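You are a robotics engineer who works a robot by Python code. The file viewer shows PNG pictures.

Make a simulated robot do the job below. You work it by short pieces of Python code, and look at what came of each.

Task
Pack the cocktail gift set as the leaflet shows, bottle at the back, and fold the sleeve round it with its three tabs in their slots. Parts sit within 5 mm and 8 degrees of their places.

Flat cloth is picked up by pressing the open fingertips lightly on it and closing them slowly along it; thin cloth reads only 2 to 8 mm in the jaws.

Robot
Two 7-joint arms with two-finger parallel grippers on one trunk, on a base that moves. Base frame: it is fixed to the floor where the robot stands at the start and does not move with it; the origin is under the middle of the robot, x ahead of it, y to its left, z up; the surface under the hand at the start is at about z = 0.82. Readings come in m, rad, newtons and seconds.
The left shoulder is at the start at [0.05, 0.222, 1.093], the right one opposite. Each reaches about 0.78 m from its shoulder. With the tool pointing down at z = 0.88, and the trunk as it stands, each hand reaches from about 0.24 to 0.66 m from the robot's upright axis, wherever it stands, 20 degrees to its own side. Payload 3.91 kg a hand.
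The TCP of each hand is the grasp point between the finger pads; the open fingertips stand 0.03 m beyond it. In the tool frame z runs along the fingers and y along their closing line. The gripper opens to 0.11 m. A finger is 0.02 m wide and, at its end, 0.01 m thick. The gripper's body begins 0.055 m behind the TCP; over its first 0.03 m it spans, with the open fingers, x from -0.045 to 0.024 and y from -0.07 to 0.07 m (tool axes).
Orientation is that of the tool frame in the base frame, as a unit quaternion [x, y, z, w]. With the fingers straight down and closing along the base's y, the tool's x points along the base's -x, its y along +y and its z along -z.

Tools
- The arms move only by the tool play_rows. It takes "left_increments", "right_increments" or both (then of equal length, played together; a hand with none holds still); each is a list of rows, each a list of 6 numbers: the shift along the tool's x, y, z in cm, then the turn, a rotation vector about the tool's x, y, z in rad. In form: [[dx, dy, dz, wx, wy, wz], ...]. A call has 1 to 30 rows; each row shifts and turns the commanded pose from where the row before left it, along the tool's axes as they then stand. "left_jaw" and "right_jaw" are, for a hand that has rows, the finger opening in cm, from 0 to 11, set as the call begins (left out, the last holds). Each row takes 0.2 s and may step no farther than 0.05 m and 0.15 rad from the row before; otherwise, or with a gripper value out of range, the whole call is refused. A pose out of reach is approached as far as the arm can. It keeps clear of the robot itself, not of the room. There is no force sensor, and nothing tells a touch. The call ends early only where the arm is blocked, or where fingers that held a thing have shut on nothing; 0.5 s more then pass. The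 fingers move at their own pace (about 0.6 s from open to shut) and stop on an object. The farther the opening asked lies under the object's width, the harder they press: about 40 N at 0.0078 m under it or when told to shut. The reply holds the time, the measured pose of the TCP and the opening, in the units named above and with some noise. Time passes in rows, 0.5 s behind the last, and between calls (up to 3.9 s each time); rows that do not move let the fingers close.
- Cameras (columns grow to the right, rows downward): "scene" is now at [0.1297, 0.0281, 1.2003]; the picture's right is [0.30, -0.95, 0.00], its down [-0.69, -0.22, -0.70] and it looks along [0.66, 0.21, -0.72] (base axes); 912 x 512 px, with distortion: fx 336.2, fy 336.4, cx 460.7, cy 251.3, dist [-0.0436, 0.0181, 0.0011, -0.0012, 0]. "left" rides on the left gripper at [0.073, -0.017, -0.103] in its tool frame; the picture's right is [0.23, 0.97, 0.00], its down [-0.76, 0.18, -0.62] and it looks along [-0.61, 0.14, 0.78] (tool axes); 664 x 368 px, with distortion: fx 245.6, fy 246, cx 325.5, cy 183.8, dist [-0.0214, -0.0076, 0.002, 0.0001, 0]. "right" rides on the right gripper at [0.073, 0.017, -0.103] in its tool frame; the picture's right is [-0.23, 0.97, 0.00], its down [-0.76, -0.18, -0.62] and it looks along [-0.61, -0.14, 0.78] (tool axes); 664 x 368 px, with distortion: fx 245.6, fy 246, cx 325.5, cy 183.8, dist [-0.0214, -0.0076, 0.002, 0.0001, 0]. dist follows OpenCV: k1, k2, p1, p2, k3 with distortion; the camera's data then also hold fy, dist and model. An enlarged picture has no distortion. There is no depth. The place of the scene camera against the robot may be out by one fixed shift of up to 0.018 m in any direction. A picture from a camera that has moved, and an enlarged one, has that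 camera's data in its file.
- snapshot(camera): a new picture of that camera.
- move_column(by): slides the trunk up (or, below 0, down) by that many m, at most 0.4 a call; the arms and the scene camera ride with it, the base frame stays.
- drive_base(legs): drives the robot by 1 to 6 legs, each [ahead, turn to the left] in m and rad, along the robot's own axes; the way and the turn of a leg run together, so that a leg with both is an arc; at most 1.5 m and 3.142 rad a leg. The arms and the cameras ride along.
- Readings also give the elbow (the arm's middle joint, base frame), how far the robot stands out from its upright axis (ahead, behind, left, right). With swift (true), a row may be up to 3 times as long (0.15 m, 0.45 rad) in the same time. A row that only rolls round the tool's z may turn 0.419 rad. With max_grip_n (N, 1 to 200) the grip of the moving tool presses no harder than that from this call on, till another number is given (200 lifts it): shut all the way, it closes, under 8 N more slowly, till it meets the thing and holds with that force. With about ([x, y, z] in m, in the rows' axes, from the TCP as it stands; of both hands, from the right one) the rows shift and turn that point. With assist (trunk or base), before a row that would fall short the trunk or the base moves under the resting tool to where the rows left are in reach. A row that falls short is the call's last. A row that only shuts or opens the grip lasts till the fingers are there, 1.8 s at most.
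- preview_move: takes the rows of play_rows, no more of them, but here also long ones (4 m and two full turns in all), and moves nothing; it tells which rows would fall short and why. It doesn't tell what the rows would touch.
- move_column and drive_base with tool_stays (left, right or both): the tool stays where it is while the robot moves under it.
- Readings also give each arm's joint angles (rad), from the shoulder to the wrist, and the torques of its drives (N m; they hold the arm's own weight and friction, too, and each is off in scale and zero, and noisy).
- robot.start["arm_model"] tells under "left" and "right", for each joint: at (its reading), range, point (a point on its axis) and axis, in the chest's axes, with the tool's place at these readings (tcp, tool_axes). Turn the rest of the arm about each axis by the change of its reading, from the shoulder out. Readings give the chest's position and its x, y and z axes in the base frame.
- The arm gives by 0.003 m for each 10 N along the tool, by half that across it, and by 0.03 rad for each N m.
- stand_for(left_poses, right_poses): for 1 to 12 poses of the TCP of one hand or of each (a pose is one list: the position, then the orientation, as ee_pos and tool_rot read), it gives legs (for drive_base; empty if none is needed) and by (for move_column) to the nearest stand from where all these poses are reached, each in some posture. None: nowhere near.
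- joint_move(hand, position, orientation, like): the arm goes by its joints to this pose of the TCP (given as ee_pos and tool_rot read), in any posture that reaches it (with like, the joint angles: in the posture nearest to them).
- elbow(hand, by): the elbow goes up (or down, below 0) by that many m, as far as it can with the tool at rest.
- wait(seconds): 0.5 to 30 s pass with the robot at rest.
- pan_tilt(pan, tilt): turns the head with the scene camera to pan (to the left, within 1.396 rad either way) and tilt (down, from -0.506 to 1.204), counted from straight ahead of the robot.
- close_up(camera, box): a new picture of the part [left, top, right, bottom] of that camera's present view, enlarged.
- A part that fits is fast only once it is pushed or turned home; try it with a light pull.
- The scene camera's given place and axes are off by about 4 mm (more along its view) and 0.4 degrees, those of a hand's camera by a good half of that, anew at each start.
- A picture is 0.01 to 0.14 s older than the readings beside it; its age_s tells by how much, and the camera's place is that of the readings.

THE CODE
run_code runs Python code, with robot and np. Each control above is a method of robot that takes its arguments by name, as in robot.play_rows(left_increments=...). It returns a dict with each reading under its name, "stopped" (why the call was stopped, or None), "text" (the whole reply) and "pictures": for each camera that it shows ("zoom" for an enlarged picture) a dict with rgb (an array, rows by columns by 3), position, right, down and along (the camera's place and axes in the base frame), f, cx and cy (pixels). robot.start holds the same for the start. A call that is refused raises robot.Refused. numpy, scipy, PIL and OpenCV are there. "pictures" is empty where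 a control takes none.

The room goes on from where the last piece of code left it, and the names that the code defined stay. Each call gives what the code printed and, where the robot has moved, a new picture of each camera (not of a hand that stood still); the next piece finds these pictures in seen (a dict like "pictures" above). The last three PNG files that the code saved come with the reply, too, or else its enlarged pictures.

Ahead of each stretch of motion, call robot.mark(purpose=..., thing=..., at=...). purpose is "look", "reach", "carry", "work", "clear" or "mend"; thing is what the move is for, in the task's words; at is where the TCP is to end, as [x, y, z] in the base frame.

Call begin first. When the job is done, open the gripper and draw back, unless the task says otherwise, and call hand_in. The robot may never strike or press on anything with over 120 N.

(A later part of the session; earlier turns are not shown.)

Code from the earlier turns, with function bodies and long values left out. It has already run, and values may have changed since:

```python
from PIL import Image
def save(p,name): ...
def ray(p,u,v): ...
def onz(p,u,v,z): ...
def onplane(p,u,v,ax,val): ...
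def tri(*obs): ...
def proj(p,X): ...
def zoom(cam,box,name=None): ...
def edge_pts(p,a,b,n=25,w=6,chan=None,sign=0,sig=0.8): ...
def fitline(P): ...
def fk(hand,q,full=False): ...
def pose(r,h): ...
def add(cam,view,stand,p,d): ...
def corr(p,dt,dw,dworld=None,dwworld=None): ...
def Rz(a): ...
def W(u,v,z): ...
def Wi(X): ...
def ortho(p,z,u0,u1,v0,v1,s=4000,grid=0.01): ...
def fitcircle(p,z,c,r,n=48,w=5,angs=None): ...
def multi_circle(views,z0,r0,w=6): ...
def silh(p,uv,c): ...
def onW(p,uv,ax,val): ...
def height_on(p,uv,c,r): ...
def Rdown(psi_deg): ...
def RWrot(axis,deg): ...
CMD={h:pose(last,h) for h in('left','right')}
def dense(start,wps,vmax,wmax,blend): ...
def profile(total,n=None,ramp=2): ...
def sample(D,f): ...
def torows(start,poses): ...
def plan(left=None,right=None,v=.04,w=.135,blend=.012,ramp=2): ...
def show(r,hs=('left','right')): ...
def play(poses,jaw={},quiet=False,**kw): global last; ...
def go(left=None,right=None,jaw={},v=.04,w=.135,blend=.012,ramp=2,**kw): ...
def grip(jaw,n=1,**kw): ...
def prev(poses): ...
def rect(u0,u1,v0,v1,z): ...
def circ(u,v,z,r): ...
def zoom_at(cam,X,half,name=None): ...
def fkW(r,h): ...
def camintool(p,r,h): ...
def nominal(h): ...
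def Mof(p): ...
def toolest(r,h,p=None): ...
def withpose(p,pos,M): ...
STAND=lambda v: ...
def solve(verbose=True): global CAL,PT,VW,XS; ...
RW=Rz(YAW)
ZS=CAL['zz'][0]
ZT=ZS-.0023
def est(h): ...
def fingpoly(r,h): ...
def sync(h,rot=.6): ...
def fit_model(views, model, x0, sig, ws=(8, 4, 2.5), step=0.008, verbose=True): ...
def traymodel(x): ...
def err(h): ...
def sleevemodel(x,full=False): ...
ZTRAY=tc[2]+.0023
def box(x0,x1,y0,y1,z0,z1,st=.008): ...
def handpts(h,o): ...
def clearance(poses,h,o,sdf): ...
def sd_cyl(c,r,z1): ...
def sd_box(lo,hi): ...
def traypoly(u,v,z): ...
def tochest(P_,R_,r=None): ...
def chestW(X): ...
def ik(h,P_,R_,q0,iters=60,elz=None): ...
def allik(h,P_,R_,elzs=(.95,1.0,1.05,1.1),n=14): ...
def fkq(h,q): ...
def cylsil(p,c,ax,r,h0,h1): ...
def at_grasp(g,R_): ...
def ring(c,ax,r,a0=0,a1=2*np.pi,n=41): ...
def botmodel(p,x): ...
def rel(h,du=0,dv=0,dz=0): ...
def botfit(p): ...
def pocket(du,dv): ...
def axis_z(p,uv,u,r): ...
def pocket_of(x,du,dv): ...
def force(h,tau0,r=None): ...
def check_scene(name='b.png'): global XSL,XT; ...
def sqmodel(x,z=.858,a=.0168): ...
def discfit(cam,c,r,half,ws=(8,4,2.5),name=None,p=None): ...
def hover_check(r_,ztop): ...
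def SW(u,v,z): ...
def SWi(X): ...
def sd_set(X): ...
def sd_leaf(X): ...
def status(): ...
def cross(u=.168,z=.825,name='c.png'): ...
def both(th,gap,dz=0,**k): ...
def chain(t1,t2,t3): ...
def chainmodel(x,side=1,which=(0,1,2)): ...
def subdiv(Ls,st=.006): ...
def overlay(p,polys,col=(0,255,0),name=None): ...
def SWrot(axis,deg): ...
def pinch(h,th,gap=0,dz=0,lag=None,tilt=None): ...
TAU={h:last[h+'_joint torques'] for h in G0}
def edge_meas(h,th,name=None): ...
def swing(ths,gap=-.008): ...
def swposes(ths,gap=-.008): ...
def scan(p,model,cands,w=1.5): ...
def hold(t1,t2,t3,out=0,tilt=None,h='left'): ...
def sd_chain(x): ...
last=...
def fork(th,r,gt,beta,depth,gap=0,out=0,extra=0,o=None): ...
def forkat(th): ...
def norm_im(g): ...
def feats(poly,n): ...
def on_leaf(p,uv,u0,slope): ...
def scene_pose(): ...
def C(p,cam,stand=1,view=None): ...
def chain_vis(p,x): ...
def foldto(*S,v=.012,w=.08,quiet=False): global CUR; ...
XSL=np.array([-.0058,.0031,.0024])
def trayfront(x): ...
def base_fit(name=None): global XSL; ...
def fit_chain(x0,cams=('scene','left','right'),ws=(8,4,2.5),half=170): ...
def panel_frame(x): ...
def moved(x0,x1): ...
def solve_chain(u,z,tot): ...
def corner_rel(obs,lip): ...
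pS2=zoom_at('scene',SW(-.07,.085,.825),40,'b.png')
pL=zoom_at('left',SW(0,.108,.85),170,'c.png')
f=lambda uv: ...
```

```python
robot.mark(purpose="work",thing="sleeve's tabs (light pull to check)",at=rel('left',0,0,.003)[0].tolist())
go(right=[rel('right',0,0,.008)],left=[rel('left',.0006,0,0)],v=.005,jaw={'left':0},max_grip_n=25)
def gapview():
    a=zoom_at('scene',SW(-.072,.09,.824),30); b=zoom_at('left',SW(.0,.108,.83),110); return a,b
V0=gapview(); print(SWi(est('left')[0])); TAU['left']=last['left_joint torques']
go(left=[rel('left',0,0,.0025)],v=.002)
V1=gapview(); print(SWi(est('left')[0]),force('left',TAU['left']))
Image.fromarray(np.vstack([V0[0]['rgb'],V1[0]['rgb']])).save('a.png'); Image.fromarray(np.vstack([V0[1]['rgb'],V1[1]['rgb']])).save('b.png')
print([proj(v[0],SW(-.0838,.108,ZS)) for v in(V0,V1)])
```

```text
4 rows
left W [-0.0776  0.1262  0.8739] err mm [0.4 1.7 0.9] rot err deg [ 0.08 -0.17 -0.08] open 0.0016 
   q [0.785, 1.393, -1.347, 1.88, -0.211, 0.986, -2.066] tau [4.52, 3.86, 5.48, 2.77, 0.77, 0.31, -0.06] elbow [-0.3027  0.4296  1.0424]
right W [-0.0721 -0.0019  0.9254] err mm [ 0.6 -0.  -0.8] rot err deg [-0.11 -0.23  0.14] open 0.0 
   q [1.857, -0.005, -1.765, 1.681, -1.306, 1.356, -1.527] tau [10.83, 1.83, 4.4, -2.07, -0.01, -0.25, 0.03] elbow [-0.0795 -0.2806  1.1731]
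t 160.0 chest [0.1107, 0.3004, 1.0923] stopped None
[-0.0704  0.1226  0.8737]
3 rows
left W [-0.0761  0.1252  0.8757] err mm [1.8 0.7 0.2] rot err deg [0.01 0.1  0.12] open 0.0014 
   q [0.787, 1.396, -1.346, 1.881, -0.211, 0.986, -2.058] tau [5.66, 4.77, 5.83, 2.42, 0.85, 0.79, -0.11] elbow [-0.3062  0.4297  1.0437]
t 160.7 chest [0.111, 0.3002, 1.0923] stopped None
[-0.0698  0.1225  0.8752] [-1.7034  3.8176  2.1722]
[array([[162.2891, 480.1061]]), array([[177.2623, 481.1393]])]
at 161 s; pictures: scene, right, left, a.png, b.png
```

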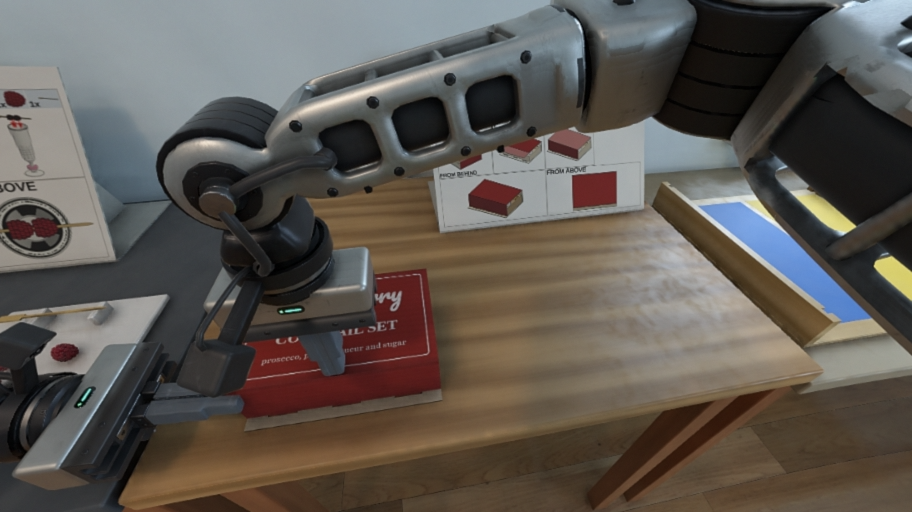

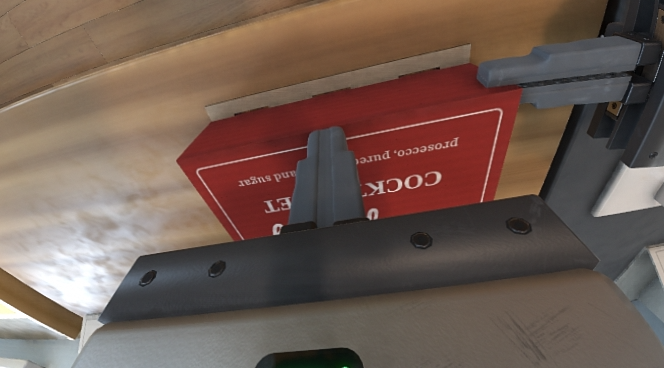

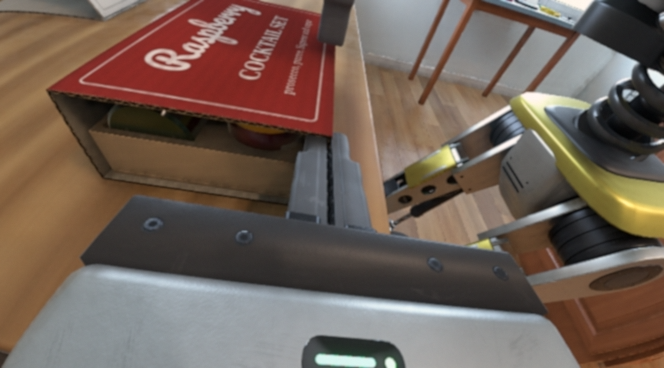

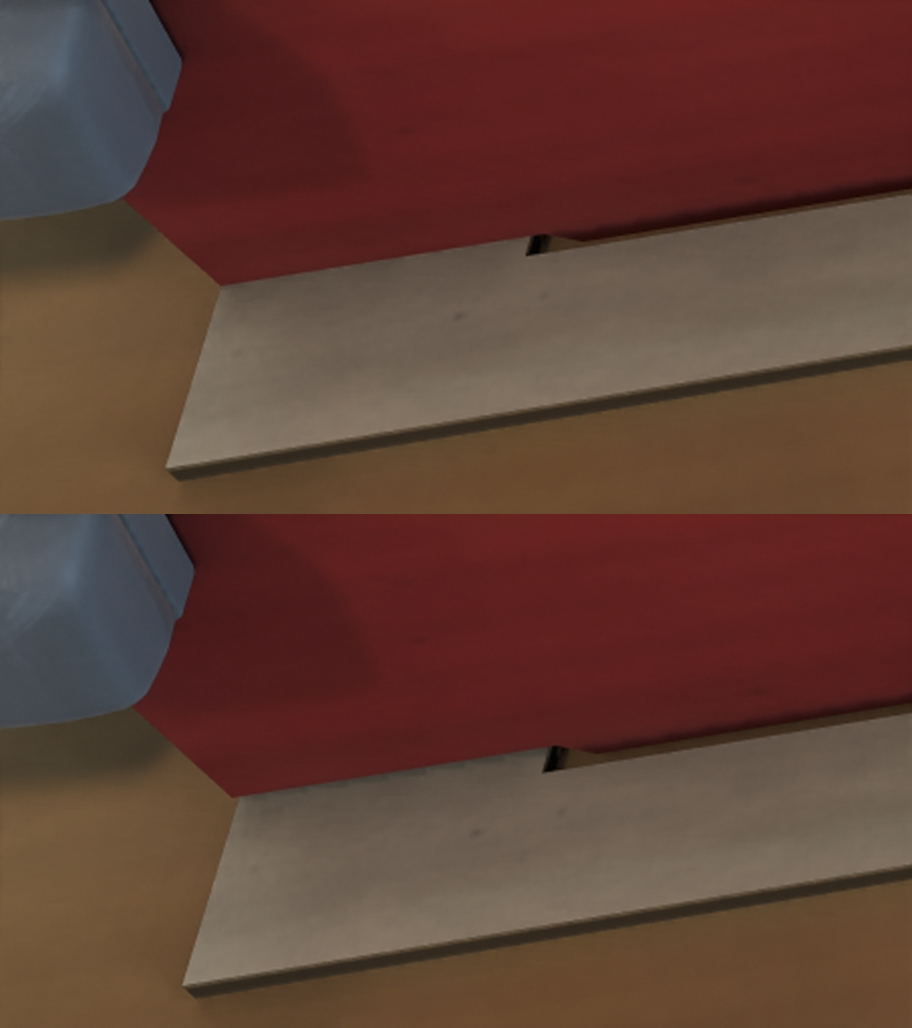

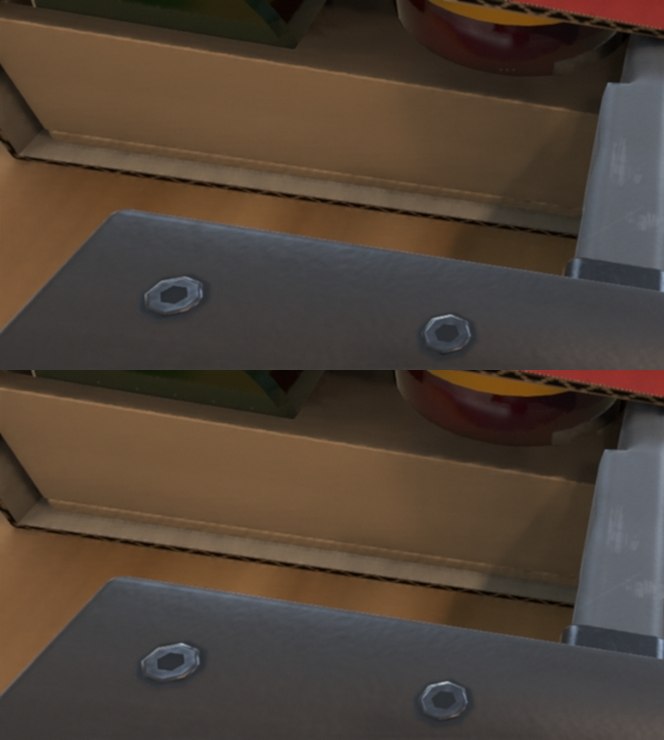

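```python
robot.mark(purpose="clear",thing="sleeve",at=CMD['left'][0].tolist())
grip({'left':1.3})
V2=gapview(); print(SWi(est('left')[0]),force('left',TAU['left']))
Image.fromarray(np.vstack([V1[0]['rgb'],V2[0]['rgb']])).save('a.png'); pL=zoom_at('left',SW(0,.108,.85),170,'c.png')
```

```text
1 rows
left W [-0.0788  0.1263  0.8768] err mm [-0.9  1.8  1.3] rot err deg [0.13 0.1  0.11] open 0.0131 
   q [0.787, 1.398, -1.344, 1.887, -0.211, 0.984, -2.056] tau [4.75, 4.06, 5.15, 1.66, 0.75, 0.36, 0.0] elbow [-0.3043  0.4316  1.0476]
t 161.3 chest [0.1108, 0.3002, 1.0923] stopped None
[-0.0713  0.1225  0.8764] [-0.246   2.4636  0.3202]
at 161 s; pictures: scene, left, a.png, c.png
```

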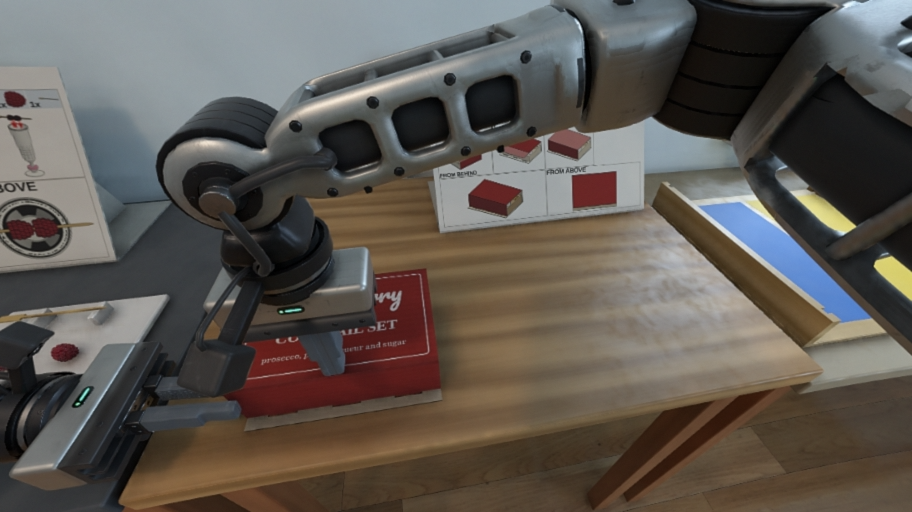

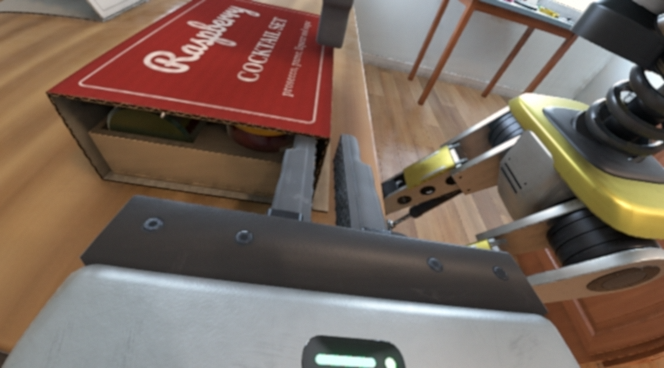

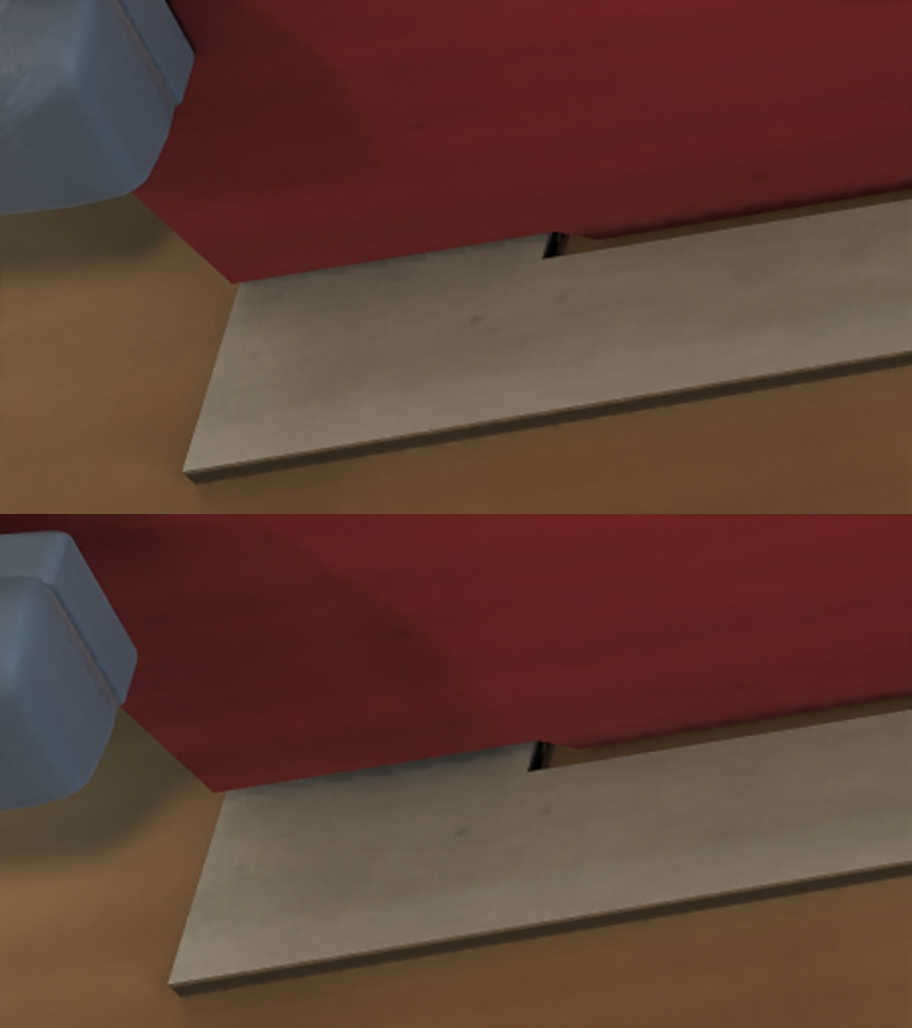

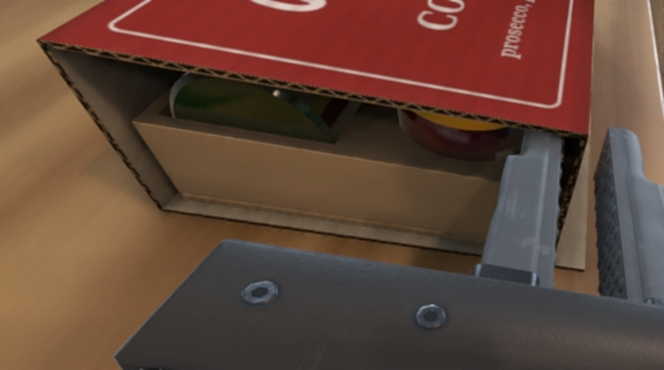

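```python
t=SWi(est('right')[0])
robot.mark(purpose="work",thing="sleeve's three tabs (press home)",at=SW(t[0],t[1],.916).tolist())
go(right=[rel('right',-.001,0,.916-t[2]-.009)],left=[rel('left',0,0,-.0022)],v=.005)
print(force('right',TAU['right']),SWi(est('right')[0]),SWi(est('left')[0]))
V3=gapview(); save(V3[0],'a.png')
P0,R0=CMD['left']; Pout=P0-R0[:,2]*.04
robot.mark(purpose="clear",thing="sleeve",at=Pout.tolist())
go(left=[(Pout,R0)],v=.012)
base_fit(); pL=zoom_at('left',SW(0,.108,.85),170,'c.png')
```

```text
6 rows
left W [-0.0779  0.1249  0.8735] err mm [0.1 0.5 0.2] rot err deg [ 0.24  0.01 -0.  ] open 0.0131 
   q [0.784, 1.395, -1.346, 1.881, -0.211, 0.984, -2.061] tau [4.91, 4.34, 5.27, 1.81, 0.73, 0.42, -0.03] elbow [-0.3022  0.4298  1.0446]
right W [-0.0732 -0.0013  0.9167] err mm [0.6 0.6 8.7] rot err deg [ 0.14 -0.57  0.26] open 0.0 
   q [1.84, -0.009, -1.778, 1.688, -1.33, 1.339, -1.515] tau [5.68, -1.52, -1.29, -0.02, 0.18, -0.82, 0.13] elbow [-0.0776 -0.279   1.1642]
t 162.9 chest [0.1105, 0.2994, 1.0939] stopped None
[ -1.0793   2.036  -21.3731] [-0.0667 -0.0045  0.9169] [-0.071   0.1219  0.8746]
6 rows
left W [-0.0784  0.1657  0.8804] err mm [-0.1  1.9  0.2] rot err deg [ 0.14 -0.   -0.01] open 0.0131 
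   q [0.775, 1.456, -1.326, 1.812, -0.185, 1.115, -2.082] tau [4.61, 4.88, 5.36, 1.3, 0.79, 0.38, -0.01] elbow [-0.3164  0.4339  1.0567]
t 164.5 chest [0.1105, 0.2995, 1.0937] stopped None
fit [-0.0058  0.0029  0.001 ] n 122 inl 106
at 164 s; pictures: scene, right, left, a.png, c.png
```

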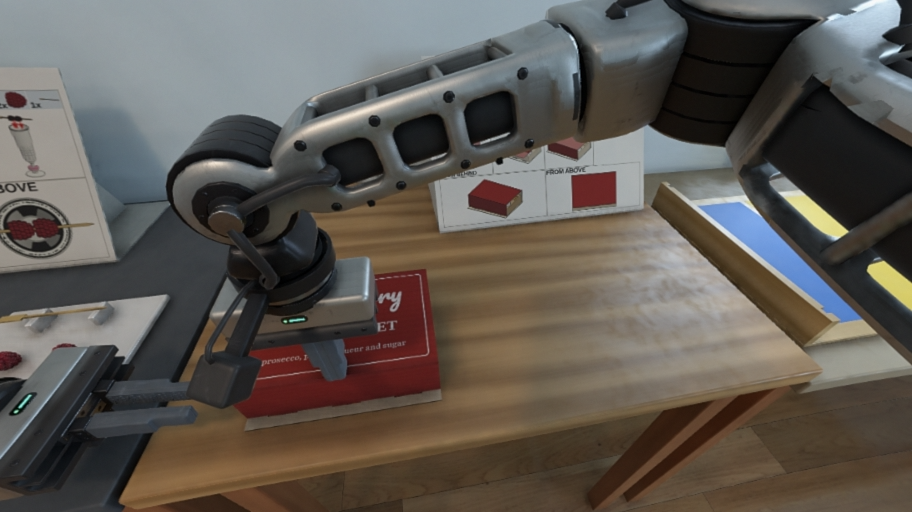

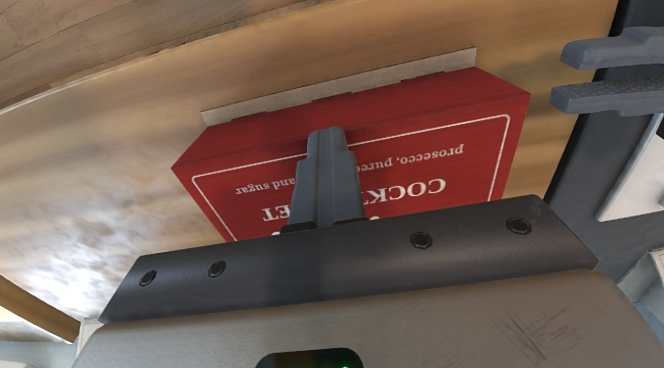

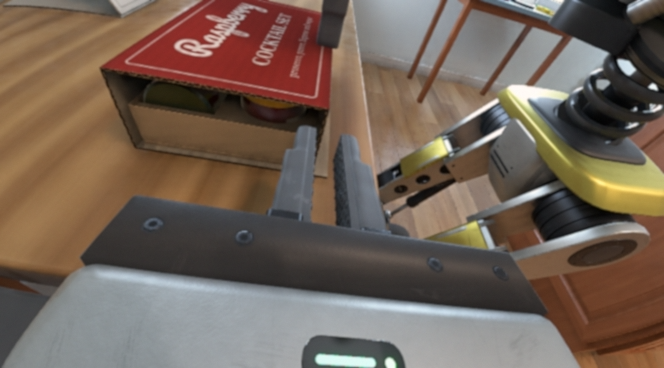

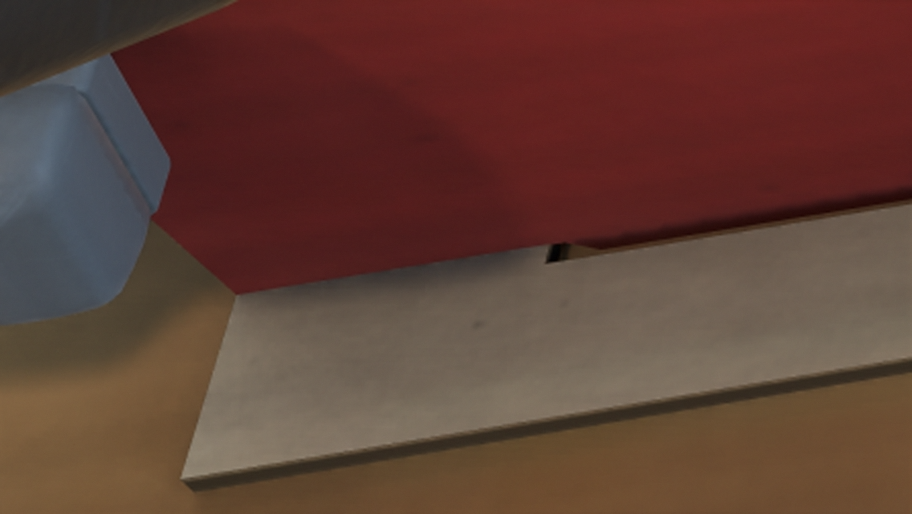

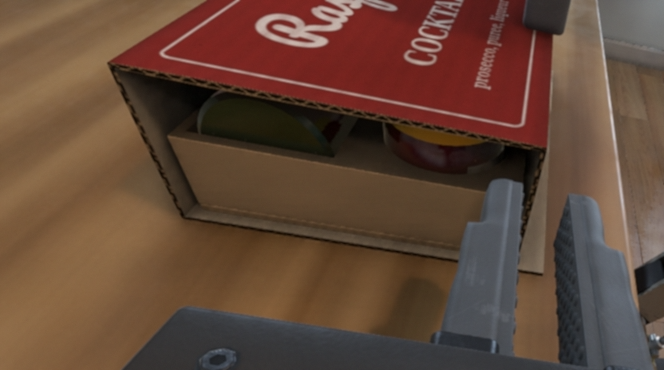

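```python
go(right=[rel('right',0,0,.014)],v=.005)
V4=gapview(); La=zoom_at('left',SW(0,.108,.85),150)
last=robot.wait(seconds=5)
V5=gapview(); Lb=zoom_at('left',SW(0,.108,.85),150)
Image.fromarray(np.vstack([V4[0]['rgb'],V5[0]['rgb']])).save('a.png'); Image.fromarray(np.vstack([La['rgb'],Lb['rgb']])).save('b.png')
```

```text
5 rows
right W [-0.0749 -0.0005  0.9213] err mm [-1.1  1.4 -0.7] rot err deg [ 0.01 -0.23  0.14] open 0.0 
   q [1.848, -0.009, -1.768, 1.688, -1.318, 1.349, -1.517] tau [11.46, 1.01, 4.78, -2.29, 0.06, -0.17, 0.06] elbow [-0.0783 -0.2824  1.1704]
t 165.8 chest [0.1109, 0.2994, 1.0924] stopped None
at 171 s; pictures: scene, right, a.png, b.png
```

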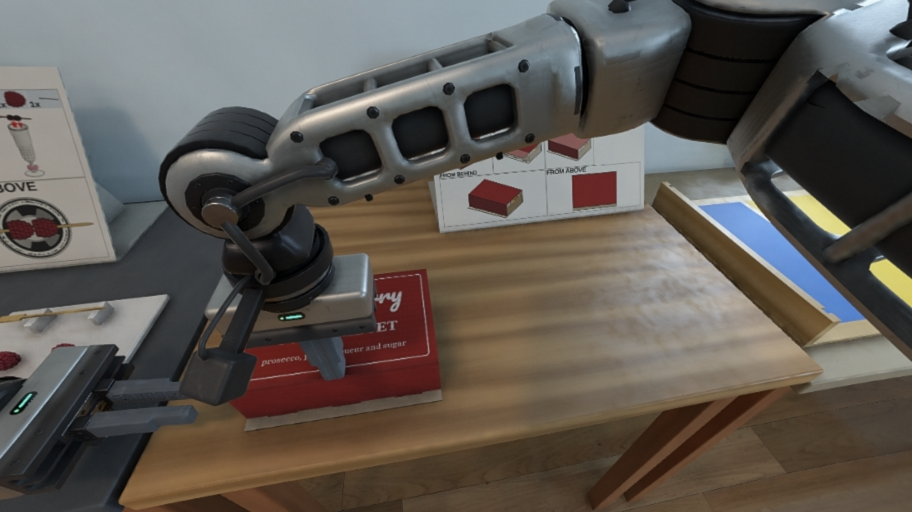

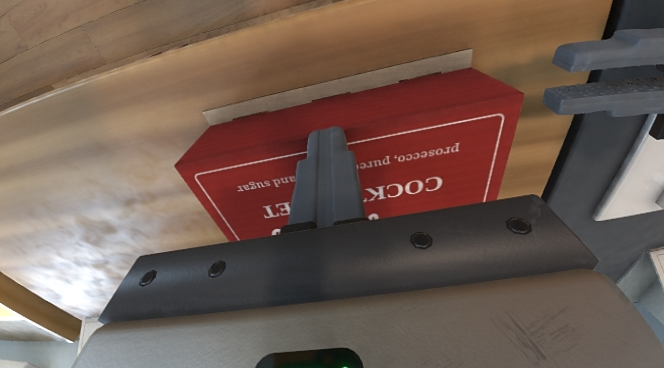

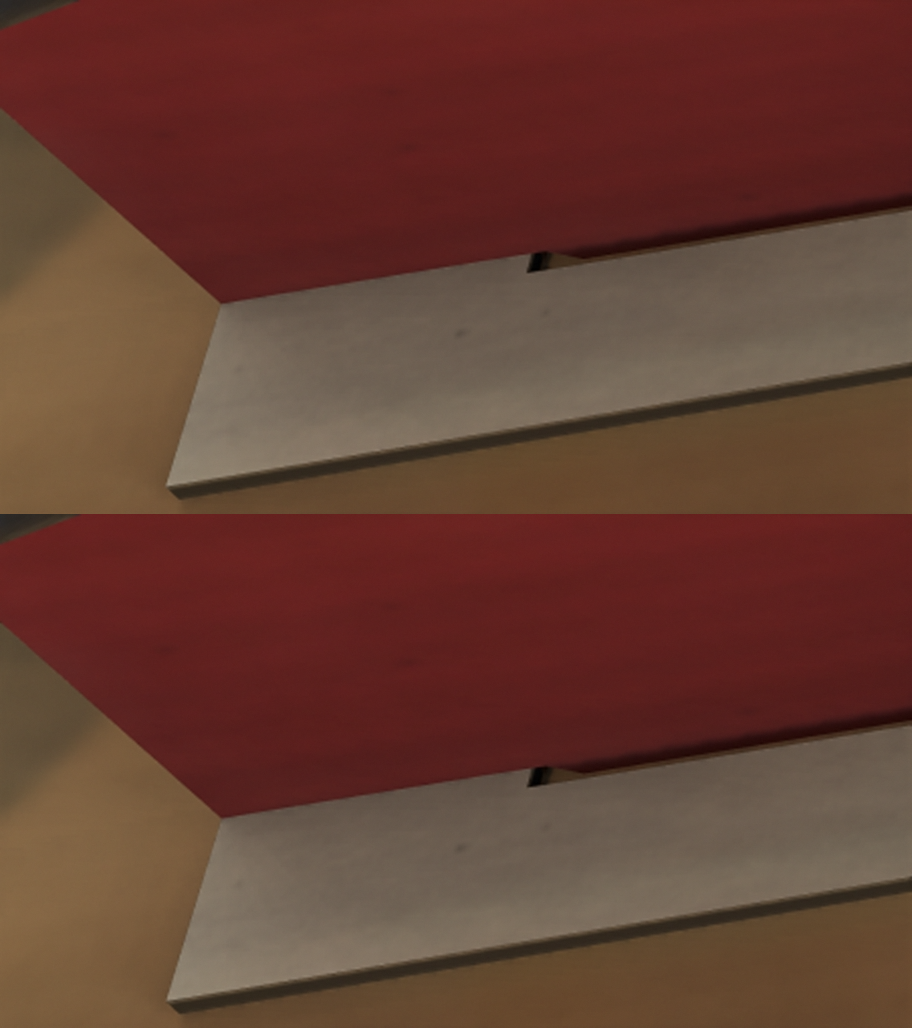

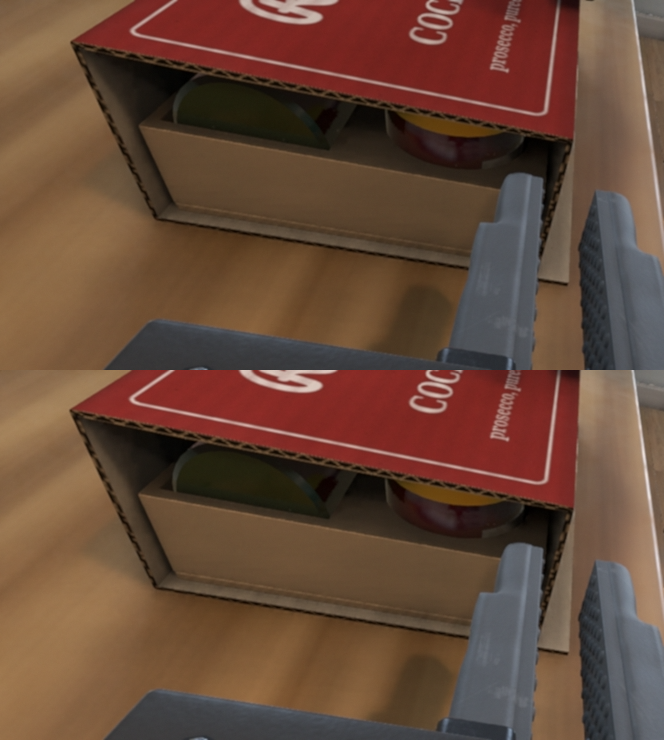

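```python
def onS(p,uv,ax,val):
    a,d=ray(p,*uv); a=SWi(a); d=d@RW@Rz(XSL[2]); return a+d*(val-a[ax])/d[ax]
print('left end: lip corner',onS(Lb,(569,280),2,ZS),'crease1',onS(Lb,(159,216),2,ZS),'tray back foot',onS(Lb,(175,203),2,ZS),'tray back top',onS(Lb,(138,123),2,ZTRAY))
robot.mark(purpose="clear",thing="sleeve",at=W(-.09,-.22,.99).tolist())
pl=plan(left=[(rel('left',-.04,.03,.10))],right=[rel('right',0,0,.05),(W(-.09,-.22,.99),Rdown(180))],blend=.012,v=.035)
r=prev(pl); assert r['text'].startswith('every')
play(pl,jaw={'left':11,'right':11},max_grip_n=200)
base_fit(); xa=fit_chain([90,90,90],ws=(8,4,2.5))
pS=zoom_at('scene',SW(-.03,0,.85),150,'a.png'); pR=zoom_at('right',SW(0,-.108,.85),130,'b.png'); pL=zoom_at('left',SW(-.02,.06,.85),170,'c.png')
```

```text
left end: lip corner [-0.0832  0.105   0.822 ] crease1 [0.0705 0.106  0.822 ] tray back foot [0.069  0.0979 0.822 ] tray back top [0.067  0.1002 0.8576]
every row is in reach
10 rows
left W [-0.1189  0.1946  0.98  ] err mm [-0.6  0.7 -0.2] rot err deg [ 0.02 -0.13  0.1 ] open 0.1099 
   q [0.848, 1.763, -1.229, 2.009, -0.096, 1.227, -1.96] tau [3.67, 4.76, 5.38, 0.26, 0.89, 0.36, -0.01] elbow [-0.3797  0.439   1.1235]
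right W [-0.0908 -0.2185  0.9886] err mm [-0.8  1.5 -1.4] rot err deg [ 0.01 -0.34 -0.2 ] open 0.11 
   q [2.005, 0.777, -1.714, 2.208, -1.23, 1.524, -1.751] tau [9.7, -1.7, 3.4, -2.37, 0.1, -0.2, 0.03] elbow [-0.1605 -0.4993  1.1857]
t 173.2 chest [0.1104, 0.3004, 1.0935] stopped None
fit [-0.0059  0.003   0.0009] n 121 inl 99
fit [90.9941 89.5932 90.8388] n 194 inl 151
grip along -0.09191014349416905 normal -0.038449705474148124 tip [-0.112   0.1617  0.9754] hand angle 272.04880226159014 sum 271.4260676044758 edge [-0.0698  0.8225]
at 173 s; pictures: scene, right, left, a.png, b.png, c.png
```

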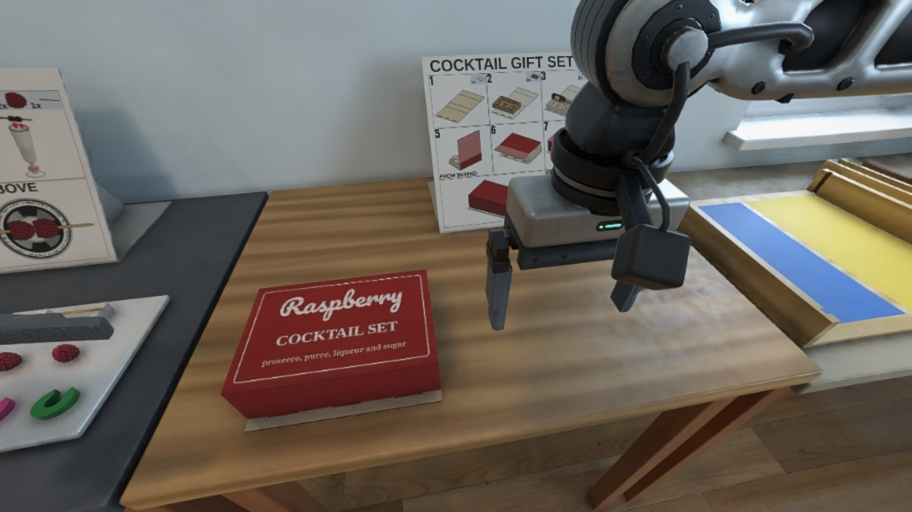

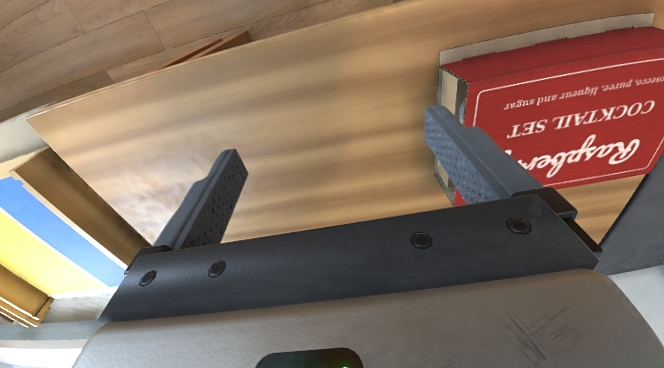

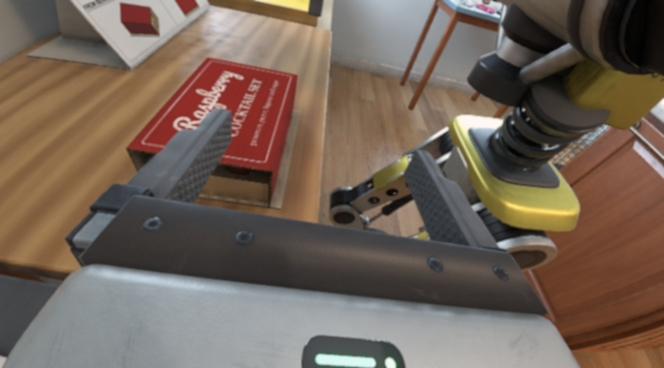

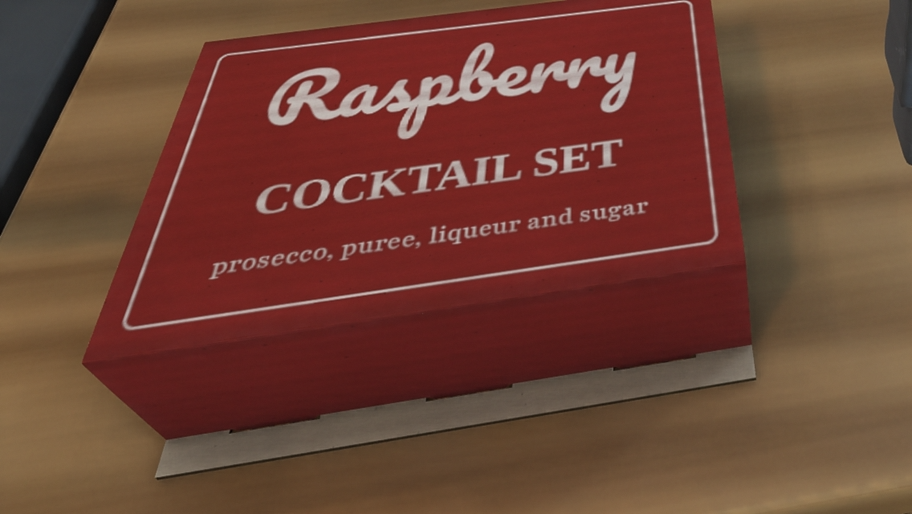

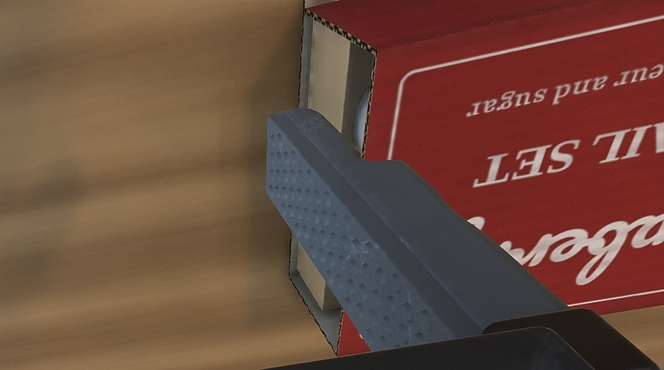

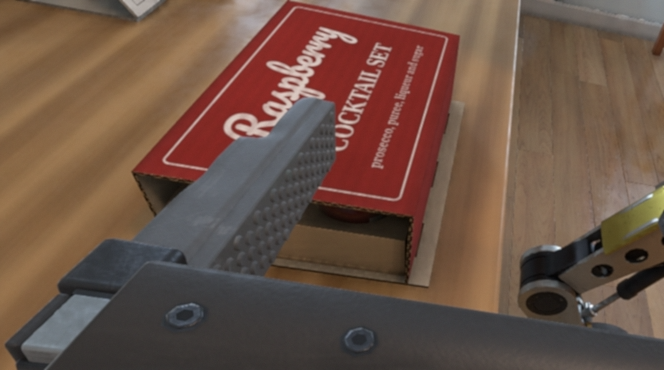

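Request:
hand_in()

```text
Handed in.
```

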